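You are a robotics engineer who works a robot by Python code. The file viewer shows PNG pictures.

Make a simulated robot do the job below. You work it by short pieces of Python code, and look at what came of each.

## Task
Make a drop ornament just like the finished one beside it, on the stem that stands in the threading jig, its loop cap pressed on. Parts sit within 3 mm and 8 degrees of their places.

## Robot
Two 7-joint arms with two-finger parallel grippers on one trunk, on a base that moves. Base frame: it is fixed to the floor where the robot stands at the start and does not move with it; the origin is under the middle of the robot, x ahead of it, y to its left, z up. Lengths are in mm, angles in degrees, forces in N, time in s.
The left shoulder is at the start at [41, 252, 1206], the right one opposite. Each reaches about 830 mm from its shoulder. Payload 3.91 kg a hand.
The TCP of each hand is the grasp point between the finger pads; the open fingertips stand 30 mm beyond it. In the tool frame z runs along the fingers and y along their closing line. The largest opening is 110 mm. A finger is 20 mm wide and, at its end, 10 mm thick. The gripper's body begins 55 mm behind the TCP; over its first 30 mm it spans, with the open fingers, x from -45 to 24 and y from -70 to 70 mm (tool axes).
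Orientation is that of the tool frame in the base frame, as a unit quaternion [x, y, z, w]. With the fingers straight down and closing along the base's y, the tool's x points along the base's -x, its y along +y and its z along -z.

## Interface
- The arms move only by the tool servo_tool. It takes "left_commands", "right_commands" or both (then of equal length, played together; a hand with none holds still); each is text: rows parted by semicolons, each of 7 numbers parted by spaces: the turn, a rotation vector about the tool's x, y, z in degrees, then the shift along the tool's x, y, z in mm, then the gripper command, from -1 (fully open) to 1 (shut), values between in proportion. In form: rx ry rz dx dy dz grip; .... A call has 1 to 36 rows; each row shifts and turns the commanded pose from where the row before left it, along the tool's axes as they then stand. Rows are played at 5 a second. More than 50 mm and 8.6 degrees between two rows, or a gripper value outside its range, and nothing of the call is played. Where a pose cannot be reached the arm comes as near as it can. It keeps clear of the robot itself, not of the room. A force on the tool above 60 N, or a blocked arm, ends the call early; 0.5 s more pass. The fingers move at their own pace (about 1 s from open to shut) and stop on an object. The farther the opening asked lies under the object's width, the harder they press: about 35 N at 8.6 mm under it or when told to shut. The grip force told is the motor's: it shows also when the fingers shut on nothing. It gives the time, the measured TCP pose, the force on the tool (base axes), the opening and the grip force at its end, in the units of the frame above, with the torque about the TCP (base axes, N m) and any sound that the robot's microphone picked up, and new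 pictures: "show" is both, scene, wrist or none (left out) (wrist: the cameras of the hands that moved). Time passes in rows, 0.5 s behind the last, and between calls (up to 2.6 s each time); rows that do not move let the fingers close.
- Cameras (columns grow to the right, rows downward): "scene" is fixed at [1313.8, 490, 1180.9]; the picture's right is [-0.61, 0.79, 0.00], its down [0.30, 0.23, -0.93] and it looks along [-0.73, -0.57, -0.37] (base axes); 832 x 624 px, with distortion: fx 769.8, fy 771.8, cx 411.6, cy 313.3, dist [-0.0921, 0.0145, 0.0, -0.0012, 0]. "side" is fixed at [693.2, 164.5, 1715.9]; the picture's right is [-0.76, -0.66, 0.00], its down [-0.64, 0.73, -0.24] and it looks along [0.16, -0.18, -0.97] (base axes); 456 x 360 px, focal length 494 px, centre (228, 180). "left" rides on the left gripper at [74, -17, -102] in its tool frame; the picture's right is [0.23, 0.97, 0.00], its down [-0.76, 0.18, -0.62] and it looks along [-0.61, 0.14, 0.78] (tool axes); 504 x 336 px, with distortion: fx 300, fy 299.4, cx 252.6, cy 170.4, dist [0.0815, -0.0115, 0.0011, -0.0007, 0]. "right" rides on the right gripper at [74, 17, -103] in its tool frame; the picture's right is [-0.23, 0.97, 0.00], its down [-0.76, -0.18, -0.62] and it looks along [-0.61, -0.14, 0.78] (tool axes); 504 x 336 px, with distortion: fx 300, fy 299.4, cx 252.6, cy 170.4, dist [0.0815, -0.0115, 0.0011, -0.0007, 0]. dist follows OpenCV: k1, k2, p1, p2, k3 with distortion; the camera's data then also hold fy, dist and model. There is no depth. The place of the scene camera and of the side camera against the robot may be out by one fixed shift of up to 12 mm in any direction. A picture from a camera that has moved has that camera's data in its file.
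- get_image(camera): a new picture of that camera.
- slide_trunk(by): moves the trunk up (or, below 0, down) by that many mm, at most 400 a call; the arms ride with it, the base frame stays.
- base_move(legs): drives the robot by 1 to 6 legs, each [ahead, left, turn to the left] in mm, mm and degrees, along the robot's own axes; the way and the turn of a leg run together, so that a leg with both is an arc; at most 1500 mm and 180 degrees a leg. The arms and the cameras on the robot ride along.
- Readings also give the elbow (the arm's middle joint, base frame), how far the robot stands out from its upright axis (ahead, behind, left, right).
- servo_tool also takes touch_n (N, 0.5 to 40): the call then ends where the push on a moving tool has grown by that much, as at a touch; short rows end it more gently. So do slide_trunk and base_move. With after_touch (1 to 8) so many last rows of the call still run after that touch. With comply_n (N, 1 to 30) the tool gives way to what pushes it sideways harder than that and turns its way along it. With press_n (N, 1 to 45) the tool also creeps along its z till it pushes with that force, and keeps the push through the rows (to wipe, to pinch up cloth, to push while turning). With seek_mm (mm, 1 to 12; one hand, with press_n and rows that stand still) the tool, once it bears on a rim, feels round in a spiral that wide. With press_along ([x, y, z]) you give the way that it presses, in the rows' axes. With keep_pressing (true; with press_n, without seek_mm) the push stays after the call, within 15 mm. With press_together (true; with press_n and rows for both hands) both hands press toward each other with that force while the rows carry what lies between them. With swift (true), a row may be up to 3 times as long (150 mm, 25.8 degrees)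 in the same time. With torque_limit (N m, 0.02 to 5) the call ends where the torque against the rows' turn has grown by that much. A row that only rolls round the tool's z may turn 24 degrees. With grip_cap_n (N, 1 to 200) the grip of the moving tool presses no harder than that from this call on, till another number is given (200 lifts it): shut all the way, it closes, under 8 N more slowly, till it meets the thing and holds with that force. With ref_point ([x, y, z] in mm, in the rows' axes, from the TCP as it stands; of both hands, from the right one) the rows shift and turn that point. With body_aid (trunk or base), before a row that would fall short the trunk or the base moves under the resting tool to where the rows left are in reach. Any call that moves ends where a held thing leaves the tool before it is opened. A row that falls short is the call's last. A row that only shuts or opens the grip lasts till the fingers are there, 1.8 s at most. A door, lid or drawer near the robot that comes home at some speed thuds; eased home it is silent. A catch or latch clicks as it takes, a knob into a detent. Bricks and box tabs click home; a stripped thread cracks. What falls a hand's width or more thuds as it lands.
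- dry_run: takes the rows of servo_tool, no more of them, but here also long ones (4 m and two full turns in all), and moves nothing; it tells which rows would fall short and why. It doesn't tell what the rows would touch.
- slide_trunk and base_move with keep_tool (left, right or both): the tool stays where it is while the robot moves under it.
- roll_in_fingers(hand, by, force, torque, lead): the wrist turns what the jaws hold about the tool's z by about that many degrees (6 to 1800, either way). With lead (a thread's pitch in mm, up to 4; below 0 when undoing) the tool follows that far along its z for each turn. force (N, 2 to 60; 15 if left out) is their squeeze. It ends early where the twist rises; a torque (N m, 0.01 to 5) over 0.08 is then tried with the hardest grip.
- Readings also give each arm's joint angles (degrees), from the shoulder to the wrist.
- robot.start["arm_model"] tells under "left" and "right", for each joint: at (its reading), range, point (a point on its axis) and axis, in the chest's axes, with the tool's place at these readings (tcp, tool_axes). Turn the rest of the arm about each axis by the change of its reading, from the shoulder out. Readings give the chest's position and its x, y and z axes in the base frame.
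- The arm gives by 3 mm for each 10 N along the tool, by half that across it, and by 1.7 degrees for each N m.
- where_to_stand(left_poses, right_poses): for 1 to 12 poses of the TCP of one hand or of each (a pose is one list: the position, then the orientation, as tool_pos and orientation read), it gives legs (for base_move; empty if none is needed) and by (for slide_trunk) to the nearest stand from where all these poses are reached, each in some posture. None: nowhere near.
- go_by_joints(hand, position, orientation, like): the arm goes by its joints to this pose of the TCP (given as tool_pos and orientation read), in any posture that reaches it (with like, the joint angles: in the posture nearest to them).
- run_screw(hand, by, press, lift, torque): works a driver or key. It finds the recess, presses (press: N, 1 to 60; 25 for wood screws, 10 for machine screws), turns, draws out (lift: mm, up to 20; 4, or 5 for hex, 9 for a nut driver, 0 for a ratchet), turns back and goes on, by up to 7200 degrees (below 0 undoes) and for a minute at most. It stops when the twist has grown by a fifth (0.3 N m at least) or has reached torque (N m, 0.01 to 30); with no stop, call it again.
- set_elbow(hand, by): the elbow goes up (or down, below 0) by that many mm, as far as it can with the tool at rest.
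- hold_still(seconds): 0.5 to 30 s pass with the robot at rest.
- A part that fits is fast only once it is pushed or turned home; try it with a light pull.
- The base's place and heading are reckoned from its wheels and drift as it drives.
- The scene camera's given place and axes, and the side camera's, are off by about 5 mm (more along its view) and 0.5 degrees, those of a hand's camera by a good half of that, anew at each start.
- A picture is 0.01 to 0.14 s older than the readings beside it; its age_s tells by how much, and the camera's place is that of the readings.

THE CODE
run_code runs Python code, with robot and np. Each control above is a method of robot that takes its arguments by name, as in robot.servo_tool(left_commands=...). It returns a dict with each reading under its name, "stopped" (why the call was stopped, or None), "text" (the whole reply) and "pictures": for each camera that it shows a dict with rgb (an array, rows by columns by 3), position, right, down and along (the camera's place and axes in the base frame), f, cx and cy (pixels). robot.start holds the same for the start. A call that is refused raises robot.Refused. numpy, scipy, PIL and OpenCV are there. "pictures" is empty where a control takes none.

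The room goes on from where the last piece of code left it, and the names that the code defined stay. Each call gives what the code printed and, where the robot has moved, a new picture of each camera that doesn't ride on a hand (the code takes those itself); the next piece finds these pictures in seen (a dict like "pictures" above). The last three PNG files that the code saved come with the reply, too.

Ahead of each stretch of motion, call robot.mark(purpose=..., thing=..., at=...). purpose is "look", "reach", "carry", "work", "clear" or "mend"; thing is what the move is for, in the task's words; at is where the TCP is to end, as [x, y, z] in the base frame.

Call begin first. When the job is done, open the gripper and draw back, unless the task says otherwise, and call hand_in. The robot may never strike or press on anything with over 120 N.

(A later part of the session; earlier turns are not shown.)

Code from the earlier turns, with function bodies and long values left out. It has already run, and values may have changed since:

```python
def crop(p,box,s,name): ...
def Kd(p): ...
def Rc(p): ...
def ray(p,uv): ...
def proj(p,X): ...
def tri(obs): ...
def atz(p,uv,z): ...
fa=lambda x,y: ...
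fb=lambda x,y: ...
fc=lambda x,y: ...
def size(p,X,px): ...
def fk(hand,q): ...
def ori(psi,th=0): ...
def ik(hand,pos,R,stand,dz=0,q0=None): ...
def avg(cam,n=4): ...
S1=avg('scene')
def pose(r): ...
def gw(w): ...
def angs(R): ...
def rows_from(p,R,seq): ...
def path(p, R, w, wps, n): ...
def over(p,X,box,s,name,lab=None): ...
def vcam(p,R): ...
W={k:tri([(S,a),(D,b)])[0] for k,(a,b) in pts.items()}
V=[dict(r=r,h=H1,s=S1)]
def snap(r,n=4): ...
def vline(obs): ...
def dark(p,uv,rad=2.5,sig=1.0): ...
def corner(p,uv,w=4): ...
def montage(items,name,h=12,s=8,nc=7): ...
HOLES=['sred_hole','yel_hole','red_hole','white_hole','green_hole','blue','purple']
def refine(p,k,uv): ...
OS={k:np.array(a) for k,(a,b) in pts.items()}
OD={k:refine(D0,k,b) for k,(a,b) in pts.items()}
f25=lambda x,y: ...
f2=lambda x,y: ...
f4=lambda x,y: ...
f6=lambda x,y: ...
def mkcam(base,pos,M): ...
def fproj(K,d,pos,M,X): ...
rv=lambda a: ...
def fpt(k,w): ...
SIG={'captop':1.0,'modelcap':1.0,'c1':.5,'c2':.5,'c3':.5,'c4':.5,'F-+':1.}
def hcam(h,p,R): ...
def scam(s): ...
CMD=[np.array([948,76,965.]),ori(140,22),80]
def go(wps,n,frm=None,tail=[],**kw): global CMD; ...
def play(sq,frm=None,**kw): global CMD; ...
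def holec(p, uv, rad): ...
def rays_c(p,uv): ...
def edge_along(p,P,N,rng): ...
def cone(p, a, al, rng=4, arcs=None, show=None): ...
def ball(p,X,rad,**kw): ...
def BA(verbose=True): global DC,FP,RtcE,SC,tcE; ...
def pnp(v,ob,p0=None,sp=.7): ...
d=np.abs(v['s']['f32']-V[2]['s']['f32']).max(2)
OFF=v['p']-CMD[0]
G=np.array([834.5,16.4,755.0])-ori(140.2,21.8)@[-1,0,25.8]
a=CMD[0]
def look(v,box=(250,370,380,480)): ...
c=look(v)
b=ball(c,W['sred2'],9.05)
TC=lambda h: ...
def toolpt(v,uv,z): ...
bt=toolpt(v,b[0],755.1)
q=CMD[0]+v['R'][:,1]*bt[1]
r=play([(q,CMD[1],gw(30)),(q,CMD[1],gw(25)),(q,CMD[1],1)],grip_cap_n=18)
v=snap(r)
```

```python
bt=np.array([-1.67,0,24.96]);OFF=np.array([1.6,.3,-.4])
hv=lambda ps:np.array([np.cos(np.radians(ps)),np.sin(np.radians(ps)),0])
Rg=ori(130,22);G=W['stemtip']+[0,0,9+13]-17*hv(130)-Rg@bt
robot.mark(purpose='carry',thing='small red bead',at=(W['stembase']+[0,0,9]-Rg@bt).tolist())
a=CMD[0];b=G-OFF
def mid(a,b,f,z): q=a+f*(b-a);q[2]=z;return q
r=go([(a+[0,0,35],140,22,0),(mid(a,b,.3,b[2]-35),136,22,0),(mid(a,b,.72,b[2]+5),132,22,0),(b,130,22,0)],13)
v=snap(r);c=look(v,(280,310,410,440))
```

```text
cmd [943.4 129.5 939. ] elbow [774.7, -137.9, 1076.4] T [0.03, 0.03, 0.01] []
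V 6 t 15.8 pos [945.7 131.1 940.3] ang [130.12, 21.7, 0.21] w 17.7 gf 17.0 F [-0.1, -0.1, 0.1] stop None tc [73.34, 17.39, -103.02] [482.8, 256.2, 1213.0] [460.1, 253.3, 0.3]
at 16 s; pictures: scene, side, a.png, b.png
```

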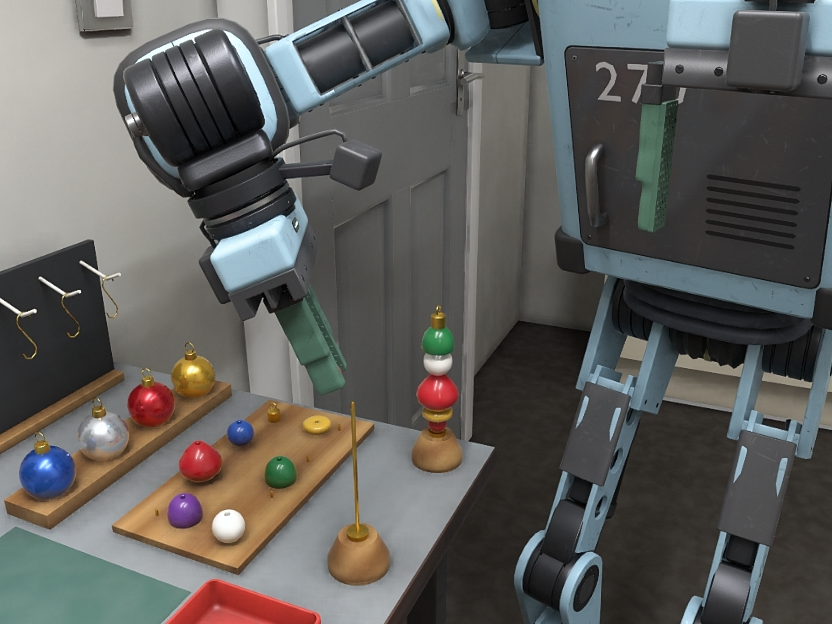

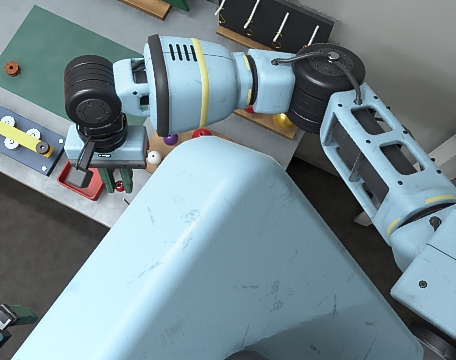

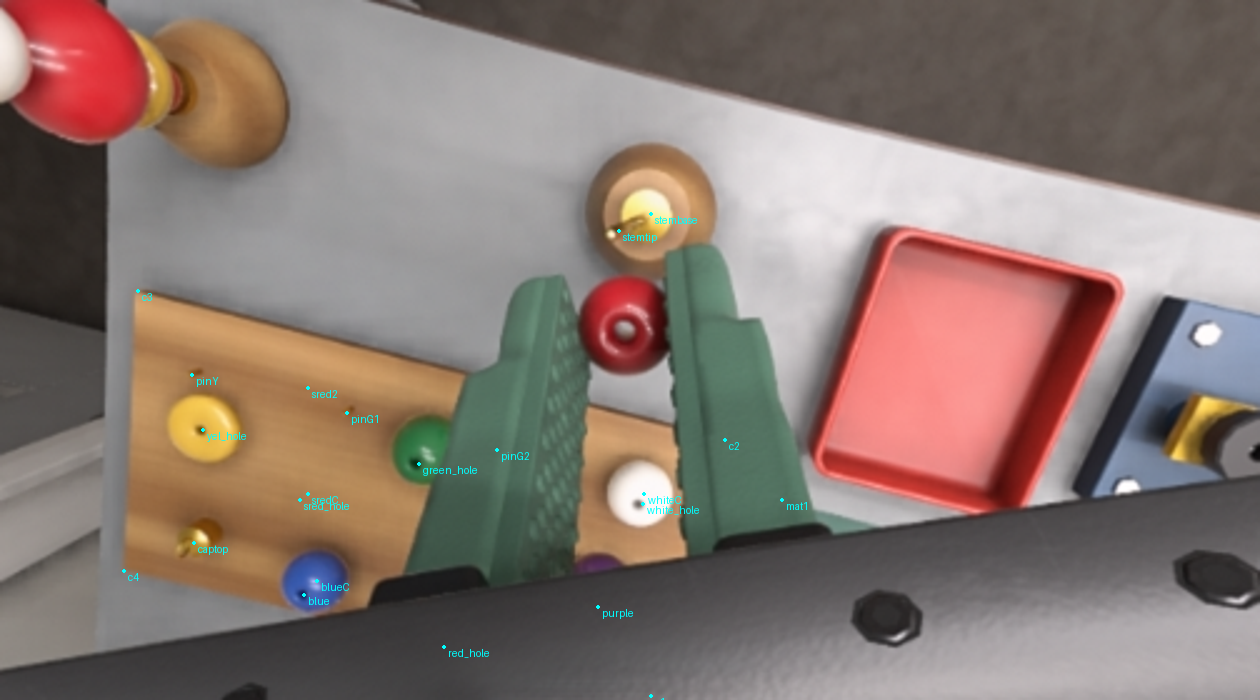

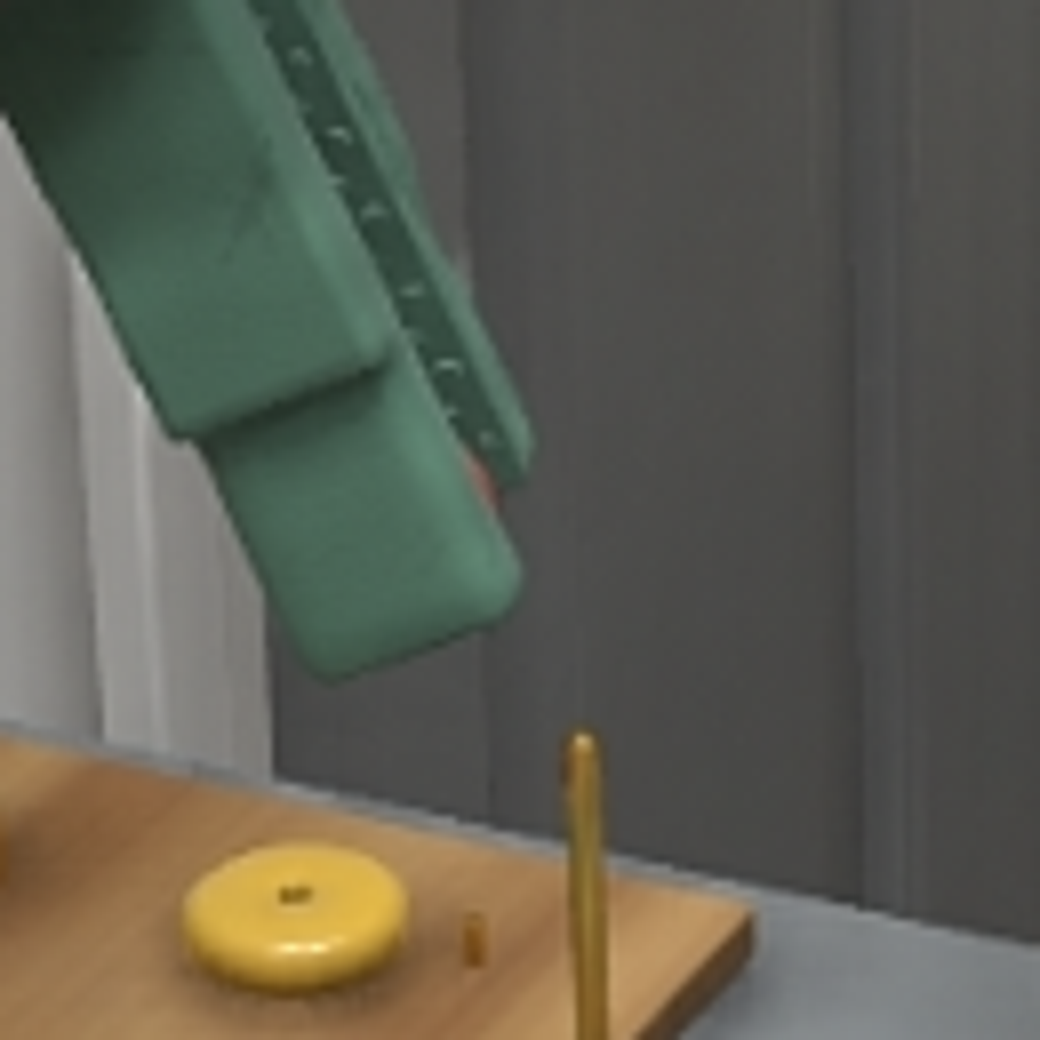

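```python
def bright(p,uv,rad=3,ch=2):
    q=dict(f32=(255-p['f32'][...,ch:ch+1]));return holec(q,uv,rad)
h=v['h']
v['o']={k:dark(h,f25(*u)) for k,u in {'yel_hole':(201,431),'green_hole':(416,464),'white_hole':(638,504),'blue':(301,595)}.items()}
v['o']['stemtip']=bright(h,f25(611,234),4);v['o']['stembase']=ball(c,W['stembase']+[-1.5,-1,0],8.7,rng=3)[0]
v['o']['whiteC']=ball(c,W['whiteC'],13.6)[0];v['o']['blueC']=ball(c,W['blueC'],13.3)[0]
v['o']['c3']=corner(h,f25(136,291),3);v['o']['c4']=corner(h,f25(121,572),3)
OS['stemtip']=np.array([280+582/8-.5,310+740/8-.5])
BA()
montage([(h,k,u) for k,u in v['o'].items()],'a.png')
c=v['c'];bb=ball(c,v['p']+v['R']@bt,9.05,arcs=[(50,310)]);th=bright(h,f25(624,329),6);print(bb,th)
o,d=ray(TC(h),bb[0]);bt=o+d*((25.0-o[2])/d[2]);print('bead',bt.round(2).tolist())
print('tip-bead',(atz(c,v['o']['stemtip'],W['stemtip'][2])-(v['p']+v['R']@bt)).round(2).tolist(),(W['stemtip']-(v['p']+v['R']@bt)).round(2).tolist(),v['p']-CMD[0])
crop(h,(215,65,295,155),10,'b.png')
```

```text
S rms 0.17 {}
D rms 0.18 {}
h0 rms 0.28 {'F-+': [-0.8, -0.5]}
s0 rms 0.08 {}
h1 rms 0.21 {'F--': [0.2, 0.6]}
s1 rms 0.55 {'F+-': [-0.6, 0.4]}
h2 rms 0.21 {'pinG2': [0.6, 0.1]}
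s2 rms 0.96 {'F+-': [1.3, -0.4]}
h3 rms 0.31 {'c4': [0.5, -0.9]}
s3 rms 0.08 {}
h4 rms 0.10 {}
h5 rms 0.09 {}
cams [-8.38, 7.61, -9.34, -0.02, 0.12, 0.03, -0.73, -1.96, -10.72, 0.21, -0.37, -0.06, -4.27, 0.71, 5.86, 0.12, -0.05, 0.11, -0.43, 0.85, -0.0, 1.24]
[[0.37, -0.19, 0.44, -0.0, 0.03, -0.01, -0.09], [-0.52, 0.39, -0.5, -0.02, 0.03, 0.1, 0.2], [1.25, -0.44, -0.67, 0.04, 0.04, -0.03, -0.03], [-0.93, -0.68, -0.23, -0.01, -0.11, -0.04, -0.0], [-1.03, 0.34, -0.7, 0.02, 0.0, -0.03, 0.0], [0.65, -0.1, -0.19, -0.02, -0.01, 0.03, -0.0]]
stemtip [929.2 148.5 892.5]; stembase [929.2 148.6 773.4]; sred_hole [852.2 -29.  763. ]; yel_hole [801.  -24.4 754.7]; red_hole [936.4 -47.5 784.8]; white_hole [980.5  46.3 771.6]; green_hole [891.5  15.2 769.5]; blue [872.7 -63.9 772.7]; purple [986.9  -6.9 769.1]; captop [816.4 -75.  758.8]; modelcap [760.4 104.9 897.4]; c1 [1034.9  -50.3  746.2]; c2 [1000.9   80.2  746.2]; c3 [754.2  16.2 746.2]; c4 [ 787.5 -115.1  746.2]; mat1 [1038.2   66.1  739.3]; mat2 [1087.6 -127.   739.3]; sredC [852.  -29.5 755.3]; blueC [872.4 -64.2 760.6]; whiteC [980.5  46.1 760.3]; pinY [789.1  -3.5 753.7]; pinG1 [852.5  12.9 753.1]; pinG2 [916.5  29.6 753.7]; sred2 [834.8  16.1 755.5]; 
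(array([250.2, 130.1]), 9.24, 0.09, 87) [249.6 130.5]
bead [-1.15, 0.04, 25.0]
tip-bead [-11.95, 11.17, -23.97] [-11.98, 11.2, -23.97] [2.9 1.5 1.1]
at 16 s; pictures: a.png, b.png
```

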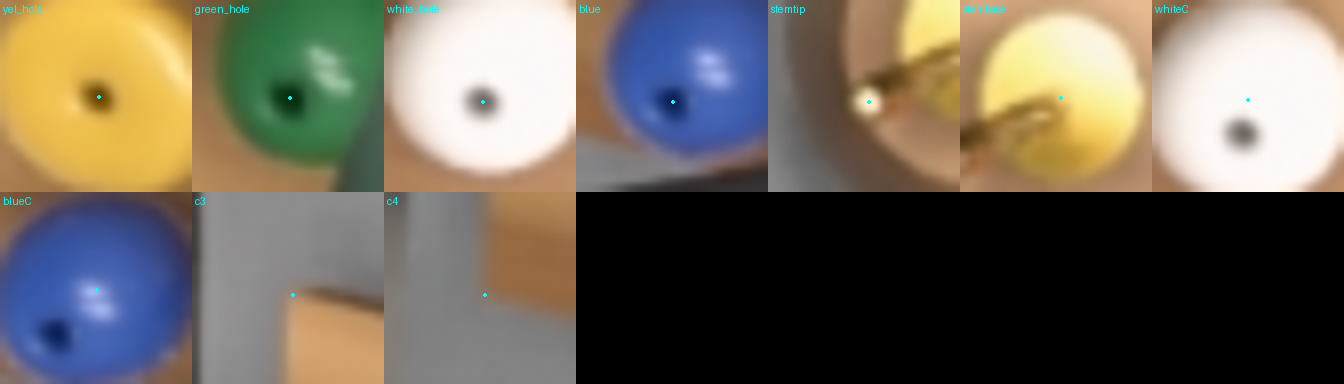

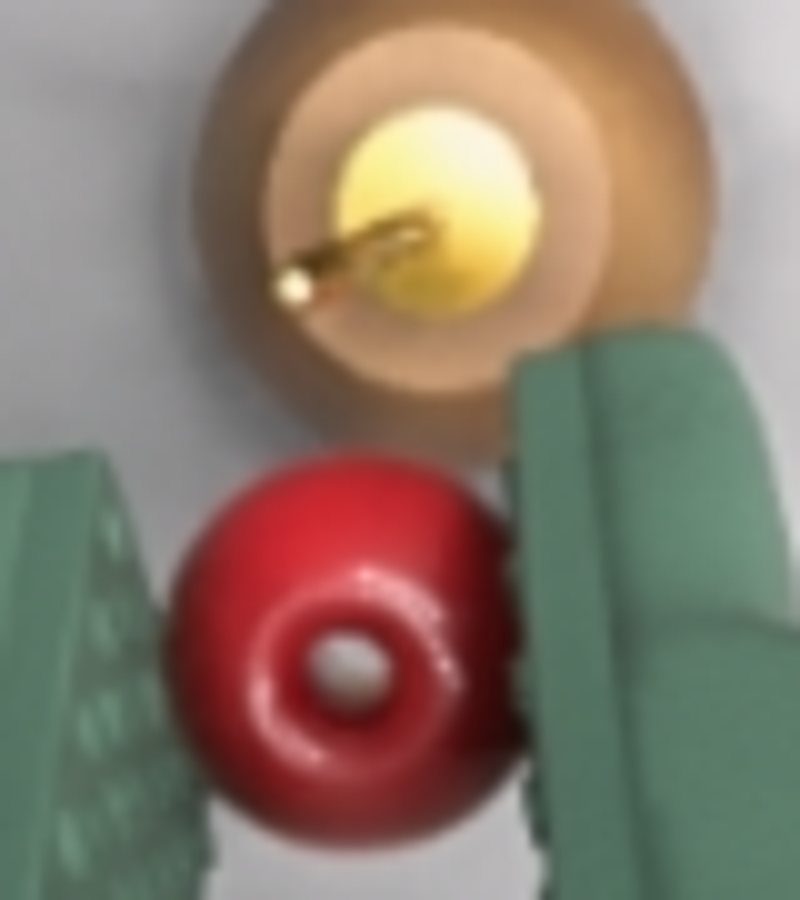

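```python
OFF=v['p']-CMD[0];d=W['stemtip']-(v['p']+v['R']@bt);a=CMD[0]
r=go([(a+[.8*d[0],.8*d[1],-6],130,22,0),(a+d+[0,0,9.5],130,22,0)],5)
v=snap(r)
LM={'yel_hole':0,'green_hole':0,'white_hole':0,'blue':0,'purple':0,'red_hole':0,'whiteC':13.6,'blueC':13.3,'c3':0,'c4':0}
def autop(v,ks,extra={}):
    h=v['h'];p0=v['r']['cmd'][0]+OFF;c=hcam(h,p0,pose(v['r'])[1])
    for it in range(2):
        ob=dict(extra)
        for k in ks:
            uv=proj(c,W[k])
            if not(8<uv[0]<496 and 8<uv[1]<262-uv[0]*.155):continue
            ob[k]=ball(c,W[k],LM[k])[0] if k.endswith('C') else dark(h,uv,3) if k in HOLES else corner(h,uv,3)
        pnp(v,ob,p0,1.0);c=v['c']
    return ob
ob=autop(v,['yel_hole','white_hole','whiteC','c3','c4'])
c=v['c'];print('tip-bead',(W['stemtip']-(v['p']+v['R']@bt)).round(2).tolist())
over(c,[W['stemtip'],v['p']+v['R']@bt,v['p']+v['R']@bt-[0,0,9.5]],(225,105,275,155),18,'a.png',['tip','c','aim']);crop(v['s'],(310,350,400,440),10,'b.png')
```

```text
cmd [931.5 140.7 924.6] elbow [771.0, -140.9, 1062.2] T [0.0, -0.01, -0.01] []
V 7 t 17.1 pos [932.7 139.1 926. ] ang [130.12, 21.7, 0.21] w 17.7 gf 16.5 F [-0.3, 0.7, 0.0] stop None tc [74.0, 17.9, -100.93] [482.9, 256.2, 1213.0] [460.1, 253.3, 0.3]
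pnp [933.79, 141.26, 925.0] [-0.58, -0.94, -0.64, 0.0, 0.01, 0.04] {'yel_hole': [0.2, 0.0], 'white_hole': [-0.5, -3.1], 'whiteC': [0.0, 0.0], 'c3': [-0.3, 0.4], 'c4': [0.1, -0.1]}
pnp [933.8, 141.28, 925.06] [-0.56, -0.92, -0.58, 0.01, 0.01, 0.04] {'yel_hole': [0.2, 0.0], 'white_hole': [-0.6, -3.0], 'whiteC': [0.0, 0.1], 'c3': [-0.6, 0.5], 'c4': [0.1, -0.1]}
tip-bead [0.57, 0.91, -8.93]
at 17 s; pictures: scene, side, a.png, b.png
```

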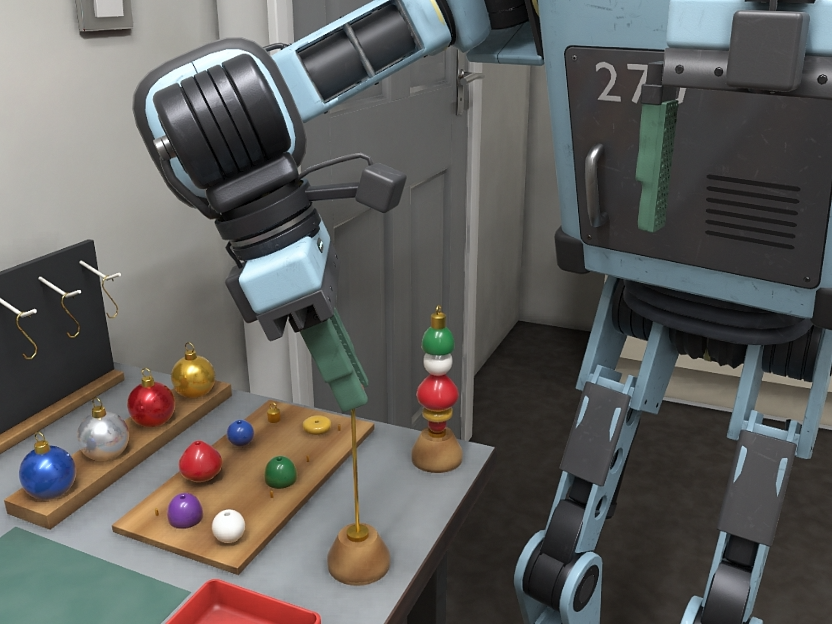

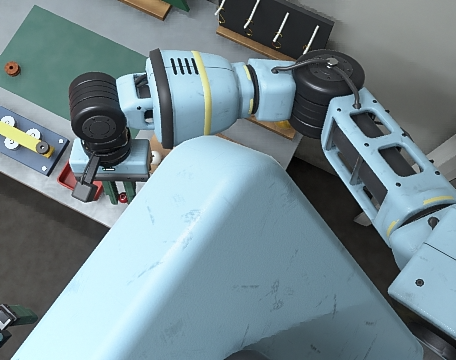

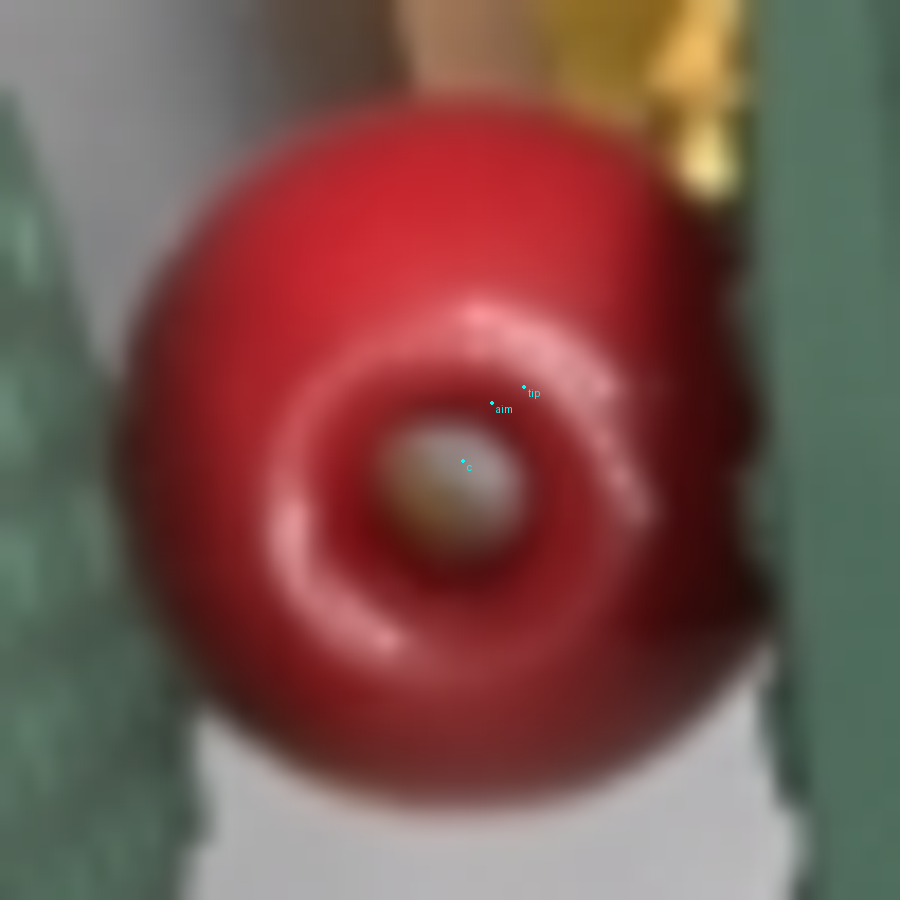

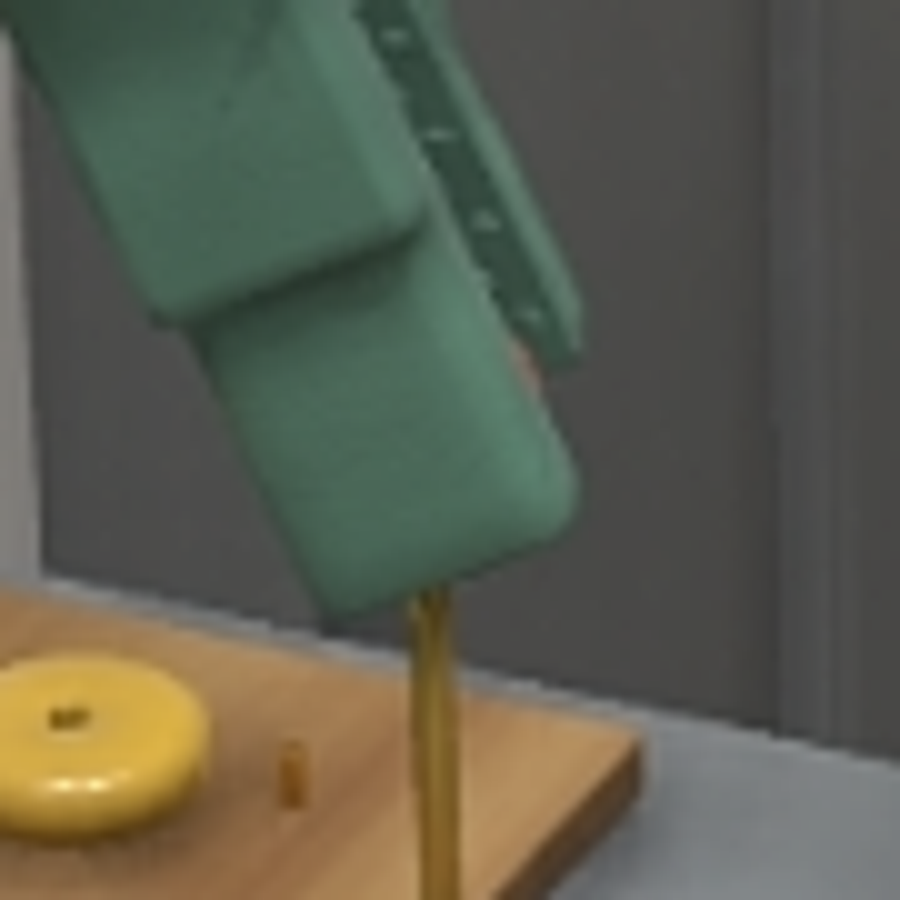

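```python
d=W['stemtip']-(v['p']+v['R']@bt);a=CMD[0]+[d[0],d[1],0]
r=play([(a-[0,0,z],CMD[1],1) for z in (.5,2,4.5,7.5,11,15,19,23)],touch_n=5)
v=snap(r);ob=autop(v,['yel_hole','c3','c4','whiteC'])
c=v['c'];print('tip-bead',(W['stemtip']-(v['p']+v['R']@bt)).round(2).tolist())
over(c,[W['stemtip'],v['p']+v['R']@bt],(215,95,285,165),12,'a.png',['tip','c']);crop(v['s'],(290,350,420,600),4,'b.png')
```

```text
cmd [932.  141.6 901.6] elbow [767.1, -135.2, 1063.0] T [-0.01, 0.02, 0.01] []
V 8 t 19.1 pos [934.2 141.5 902.5] ang [129.97, 21.71, 0.18] w 17.7 gf 16.7 F [-1.1, -0.5, -1.1] stop None tc [75.11, 15.4, -102.76] [482.9, 256.2, 1213.0] [460.1, 253.3, 0.3]
pnp [934.75, 142.5, 902.91] [-0.19, -0.6, 0.27, -0.02, 0.02, 0.02] {'yel_hole': [0.1, -0.1], 'c3': [-0.2, 0.5]}
pnp [934.75, 142.55, 903.01] [-0.19, -0.55, 0.37, -0.01, 0.03, 0.03] {'yel_hole': [0.2, -0.1], 'c3': [-0.7, 0.4]}
tip-bead [-0.37, -0.36, 13.12]
at 19 s; pictures: scene, side, a.png, b.png
```

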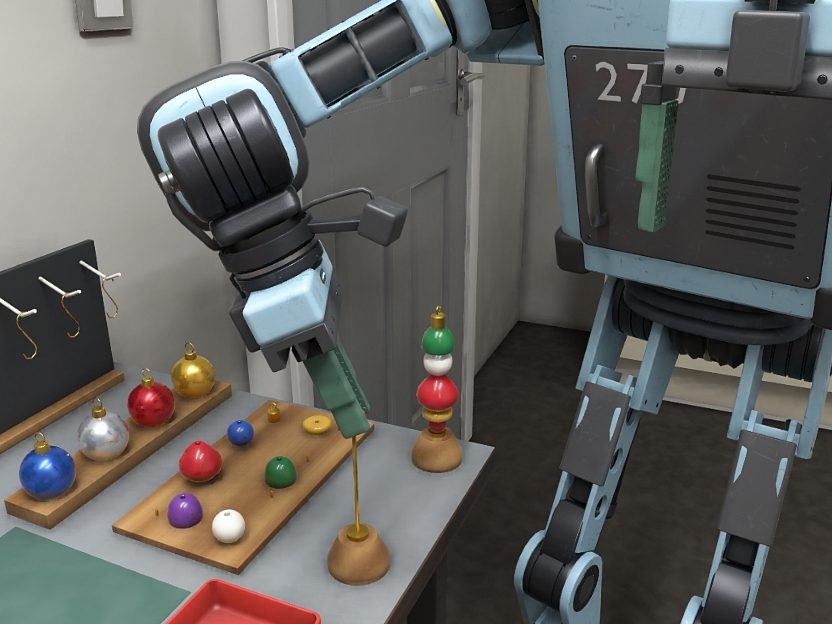

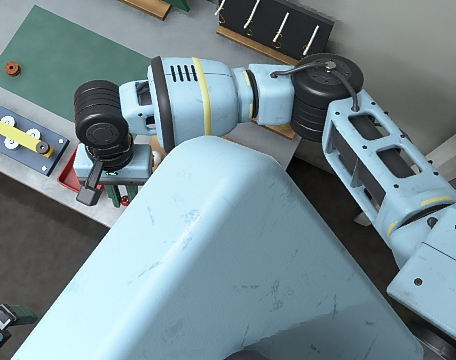

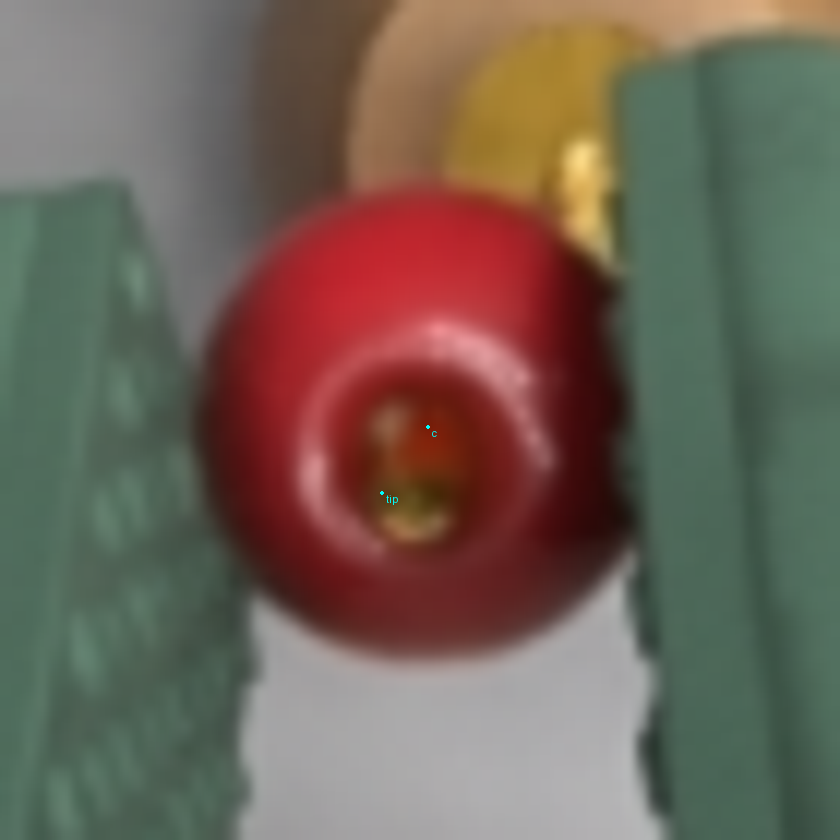

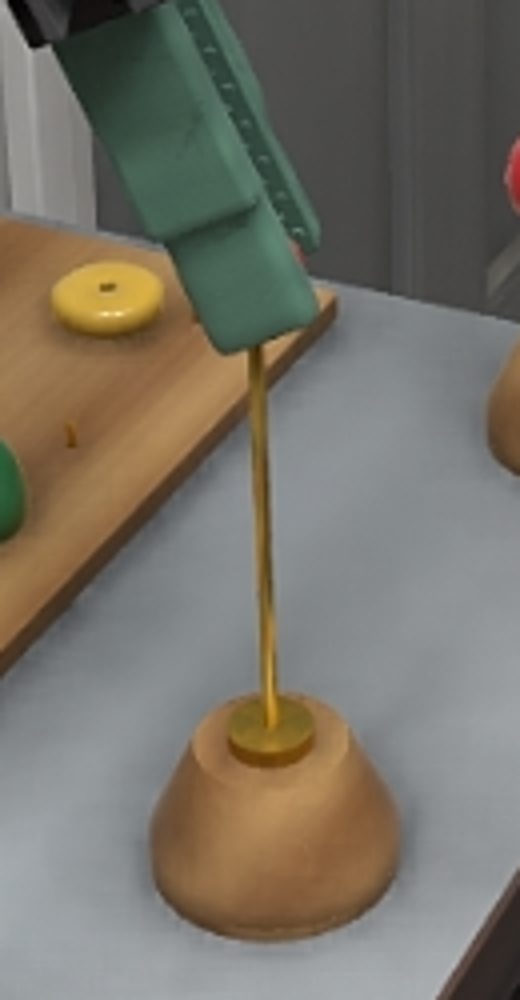

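```python
def stemshift(s,rows=(455,500)):
    a=S1['f32'][rows[0]:rows[1],343:368,2].astype(float);b=s['f32'][rows[0]:rows[1],343:368,2].astype(float)
    f=lambda z:(np.clip(np.median(z,1)[:,None]*.85-z,0,None)*np.arange(25)).sum(1)/np.clip(np.median(z,1)[:,None]*.85-z,0,None).sum(1)
    return round(float((f(b)-f(a)).mean()),2)
print([stemshift(V[i]['s']) for i in (6,7,8)])
a=CMD[0]-.4*hv(130);u=np.arange(1,17)/16
r=play([(a-[0,0,96*t],CMD[1],1) for t in u],touch_n=8)
v=snap(r);c=look(v,(290,440,420,590));crop(v['s'],(240,330,440,600),4,'b.png')
```

```text
[0.03, -0.0, -0.0]
cmd [932.3 141.3 805.6] elbow [754.9, -121.9, 1021.5] T [-0.02, 0.02, 0.01] []
V 9 t 23.3 pos [933.9 140.9 808. ] ang [130.12, 21.7, 0.21] w 17.7 gf 16.8 F [0.3, -0.3, -0.5] stop None tc [74.78, 16.94, -101.38] [482.9, 256.2, 1213.0] [460.1, 253.3, 0.3]
at 23 s; pictures: scene, side, a.png, b.png
```

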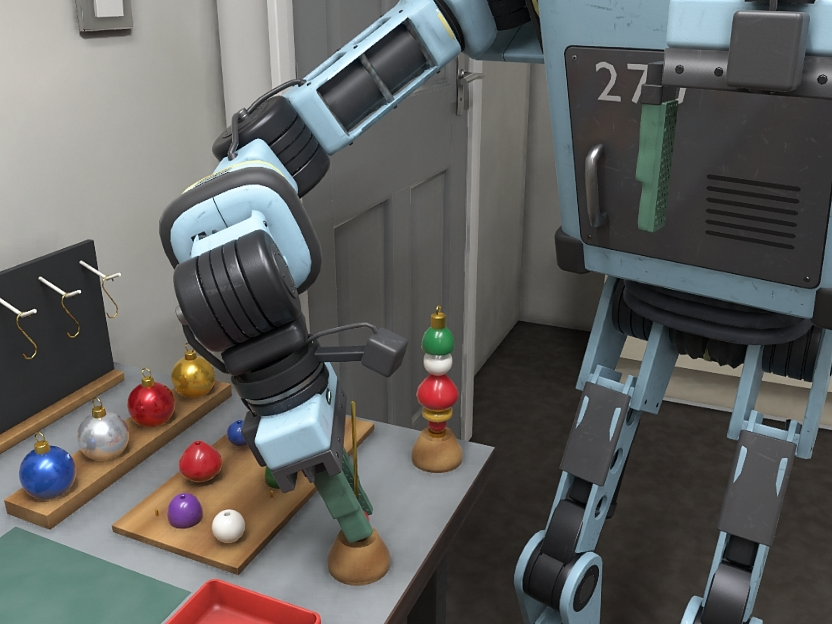

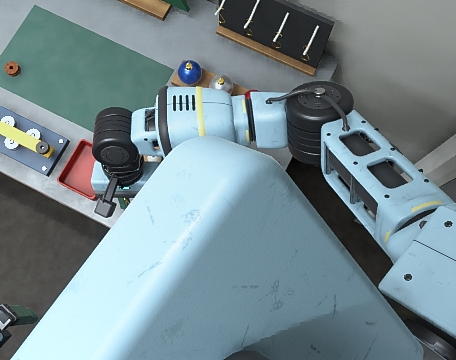

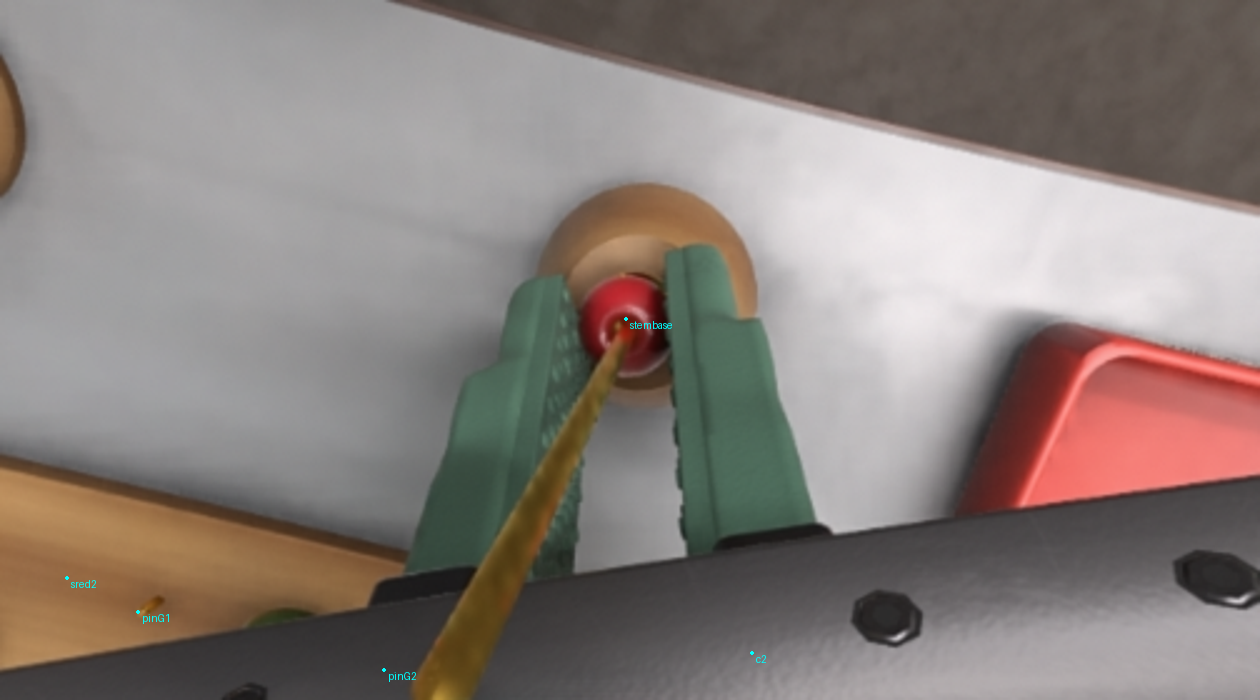

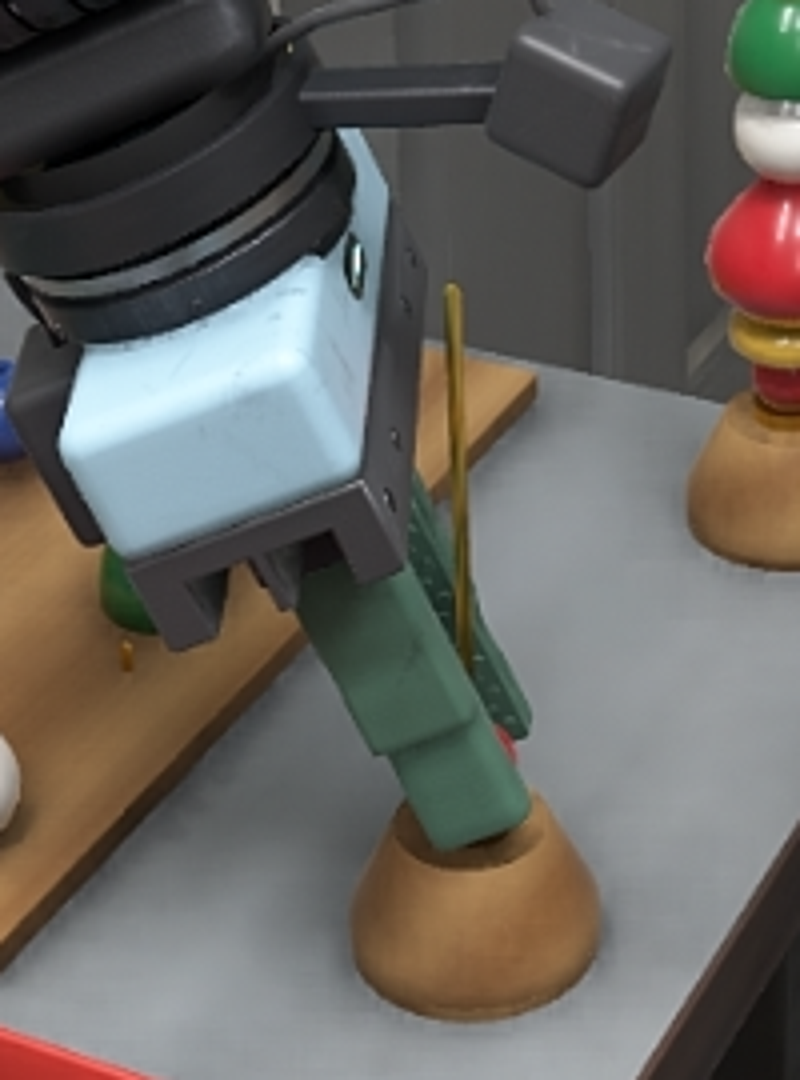

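```python
def boxpts(x,y,z,st=6):
    g=[np.linspace(a,b,max(2,int((b-a)/st)+1)) for a,b in(x,y,z)];return np.array(np.meshgrid(*g)).reshape(3,-1).T
def hand(w):
    return np.vstack([boxpts((-10,10),(w/2,w/2+10),(8,30),4),boxpts((-10,10),(-w/2-10,-w/2),(8,30),4),boxpts((-11,11),(w/2,w/2+15),(-55,8),5),boxpts((-11,11),(-w/2-15,-w/2),(-55,8),5),boxpts((-24,24),(-70,70),(-105,-55)),boxpts((-46,-24),(-20,20),(-100,-57)),boxpts((-40,40),(-40,40),(-160,-105),10),boxpts((56,102),(-4,40),(-135,-88))])
OB={'stem':(929.2,148.5,2,893),'jig':(929.2,148.5,22,771),'model':(760.4,104.9,20,885),'modelcap':(760.4,104.9,7,910),'yel':(801,-24.4,15,756.5),'red':(936.4,-47.5,20,786),'white':(980.5,46.2,14,774),'green':(891.5,15.2,15.5,771),'blue':(872.5,-64,13.5,774),'purple':(987,-7,15.5,771),'cap':(816.4,-75,7,770),'pinY':(789,-3.5,1.2,754),'pinG1':(852.5,13,1.2,754),'pinG2':(916.5,29.6,1.2,754),'pinP':(1000,-31,1.2,754),'b1':(836,-186,27,822),'b2':(905,-169,27,822),'b3':(975,-150,27,822),'b4':(1044,-132,27,822)}
def clear(sq,skip=()):
    res={}
    for q,Q,g in sq:
        X=hand(max((1-g)*55,14))@Q.T+q
        for k,(x,y,rr,top) in OB.items():
            if k in skip:continue
            dd=np.hypot(np.clip(np.hypot(X[:,0]-x,X[:,1]-y)-rr,0,None),np.clip(X[:,2]-top,0,None)).min();res[k]=min(res.get(k,999),round(float(dd),1))
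    print('clear',{k:x for k,x in res.items() if x<30});return min(res.values())
OFF=np.array([1.8,.2,-.3]);a=CMD[0]
G=np.array([801,-24.4,746.2+31.3]);b=G-OFF+[0,0,35]
sq=[(a,CMD[1],gw(32))]+path(a,CMD[1],36,[(a-25*hv(130)+[0,0,32],130,21,42),(np.array([915,55,880.]),137,13,42),(np.array([825,-14,850.]),151,2,42),(b,155,0,42)],17)
if clear(sq,['jig'])>3:
    robot.mark(purpose='clear',thing='small red bead',at=(sq[5][0]+OFF).tolist())
    r=play(sq[:6])
    robot.mark(purpose='reach',thing='yellow disc bead',at=G.tolist())
    r=play(sq[6:]);v=snap(r);c=look(v,(250,350,380,480));crop(v['s'],(300,290,480,600),4,'b.png')
```

```text
clear {'stem': 3.9, 'yel': 26.8, 'cap': 24.5}
cmd [942.8 101.5 856.7] elbow [756.5, -152.1, 1051.2] T [-0.01, 0.0, 0.01] []
cmd [799.2 -24.6 812.8] elbow [638.0, -273.8, 1079.4] T [0.02, -0.04, 0.04] []
V 10 t 28.2 pos [799.7 -23.4 812.7] ang [154.82, 0.06, -0.25] w 41.7 gf 0.0 F [0.5, -0.7, -0.4] stop None tc [74.14, 16.46, -103.69] [482.8, 256.2, 1213.2] [460.1, 253.3, 0.3]
at 28 s; pictures: scene, side, a.png, b.png
```

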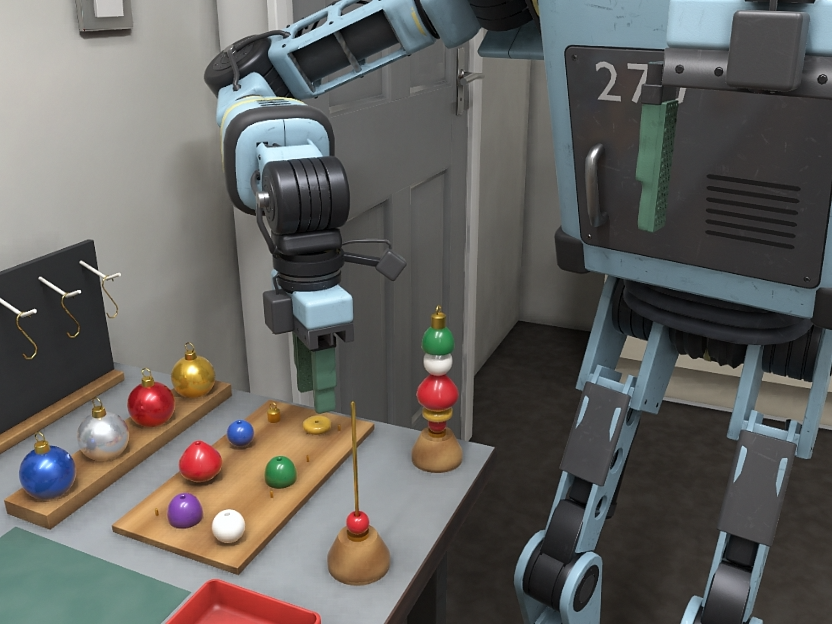

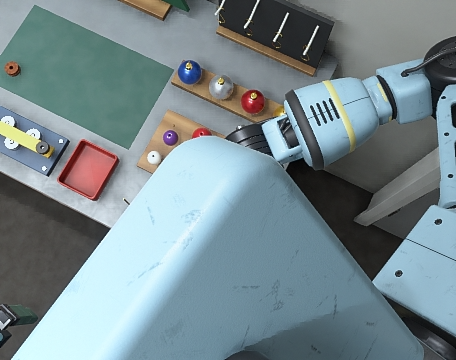

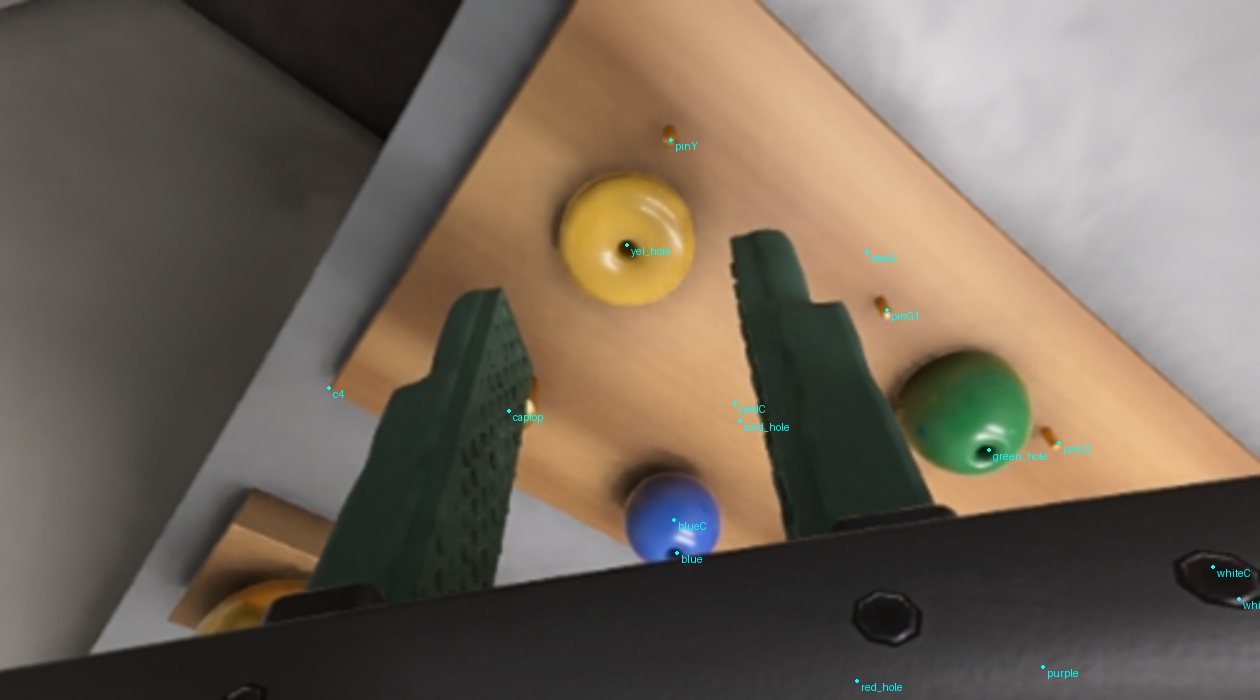

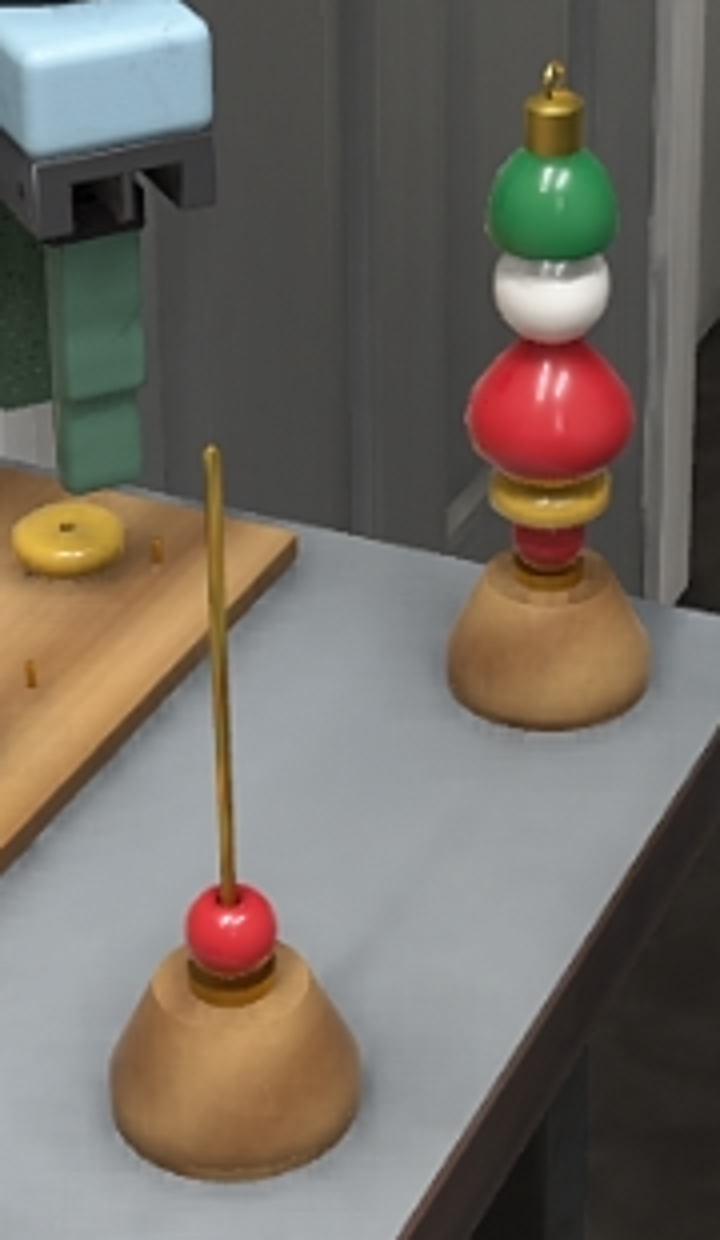

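```python
h=v['h']
v['o']={'yel_hole':holec(h,f25(627,250),6.5),'green_hole':holec(h,f25(985,452),5.5),'pinG1':np.array(f25(886,314)),'pinG2':np.array(f25(1056,446)),'c4':corner(h,f25(330,391),3),'blueC':ball(c,W['blueC'],13.3,arcs=[(130,400)])[0],'F+-':corner(h,f25(500,287),3),'F++':corner(h,f25(730,239),3)}
BA();OFF=v['p']-CMD[0];print(OFF)
G=np.r_[W['yel_hole'][:2],W['c1'][2]+31.2]
r=go([(G-OFF+[0,0,15],155,0,42),(G-OFF,155,0,42)],5)
v=snap(r);c=look(v,(250,350,380,480))
```

```text
S rms 0.21 {'c4': [0.1, -0.7]}
D rms 0.18 {}
h0 rms 0.30 {'F-+': [-0.8, -0.5]}
s0 rms 0.11 {}
h1 rms 0.21 {'F--': [0.2, 0.6]}
s1 rms 0.47 {}
h2 rms 0.21 {'pinG2': [0.8, 0.1]}
s2 rms 1.08 {'F+-': [1.4, -0.5]}
h3 rms 0.28 {'c4': [0.6, -0.6]}
s3 rms 0.08 {}
h4 rms 0.13 {}
h5 rms 0.12 {}
h6 rms 0.17 {}
cams [-8.2, 7.86, -8.57, -0.08, 0.13, 0.02, -1.18, -2.01, -10.13, 0.2, -0.35, -0.05, -4.16, 0.63, 5.84, 0.15, -0.03, 0.12, -0.42, 0.87, 0.05, 0.99]
[[0.33, -0.3, 0.6, 0.01, 0.05, 0.0, -0.07], [-0.62, 0.38, -0.44, -0.02, 0.05, 0.09, 0.2], [1.07, -0.43, -0.66, 0.03, 0.03, -0.09, -0.04], [-1.1, -0.66, -0.27, -0.01, -0.16, -0.13, 0.0], [-1.08, 0.43, -0.73, 0.02, 0.01, 0.0, 0.0], [0.54, -0.09, -0.21, 0.0, 0.02, 0.03, -0.0], [0.64, -0.28, 0.02, -0.05, -0.03, 0.11, -0.01]]
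stemtip [929.1 148.6 892.5]; stembase [929.2 148.7 773.2]; sred_hole [852.1 -29.  763. ]; yel_hole [801.1 -24.2 755.1]; red_hole [936.3 -47.6 784.7]; white_hole [980.5  46.3 771.6]; green_hole [891.5  15.3 769.5]; blue [872.6 -64.  772.5]; purple [986.9  -7.  769.1]; captop [816.2 -75.1 758.4]; modelcap [760.2 104.9 897.4]; c1 [1035.   -50.4  746. ]; c2 [1000.9   80.3  746. ]; c3 [754.1  16.2 746. ]; c4 [ 787.3 -115.1  746. ]; mat1 [1038.2   66.1  739. ]; mat2 [1087.8 -127.1  739. ]; sredC [851.8 -29.5 755. ]; blueC [872.3 -64.5 759.9]; whiteC [980.5  46.1 760.1]; pinY [788.9  -3.4 753.5]; pinG1 [852.5  13.  753.3]; pinG2 [916.5  29.6 753.8]; sred2 [834.7  16.2 755.4]; 
[ 1.1  0.9 -0.1]
cmd [800.  -25.1 777.2] elbow [638.7, -267.7, 1064.6] T [0.02, -0.03, 0.01] []
V 11 t 30.1 pos [800.5 -23.4 778.6] ang [154.82, 0.06, -0.25] w 41.7 gf 0.0 F [0.4, -1.3, 0.9] stop None tc [73.92, 16.46, -102.99] [482.8, 256.2, 1213.2] [460.1, 253.3, 0.3]
at 30 s; pictures: scene, side, a.png, b.png
```

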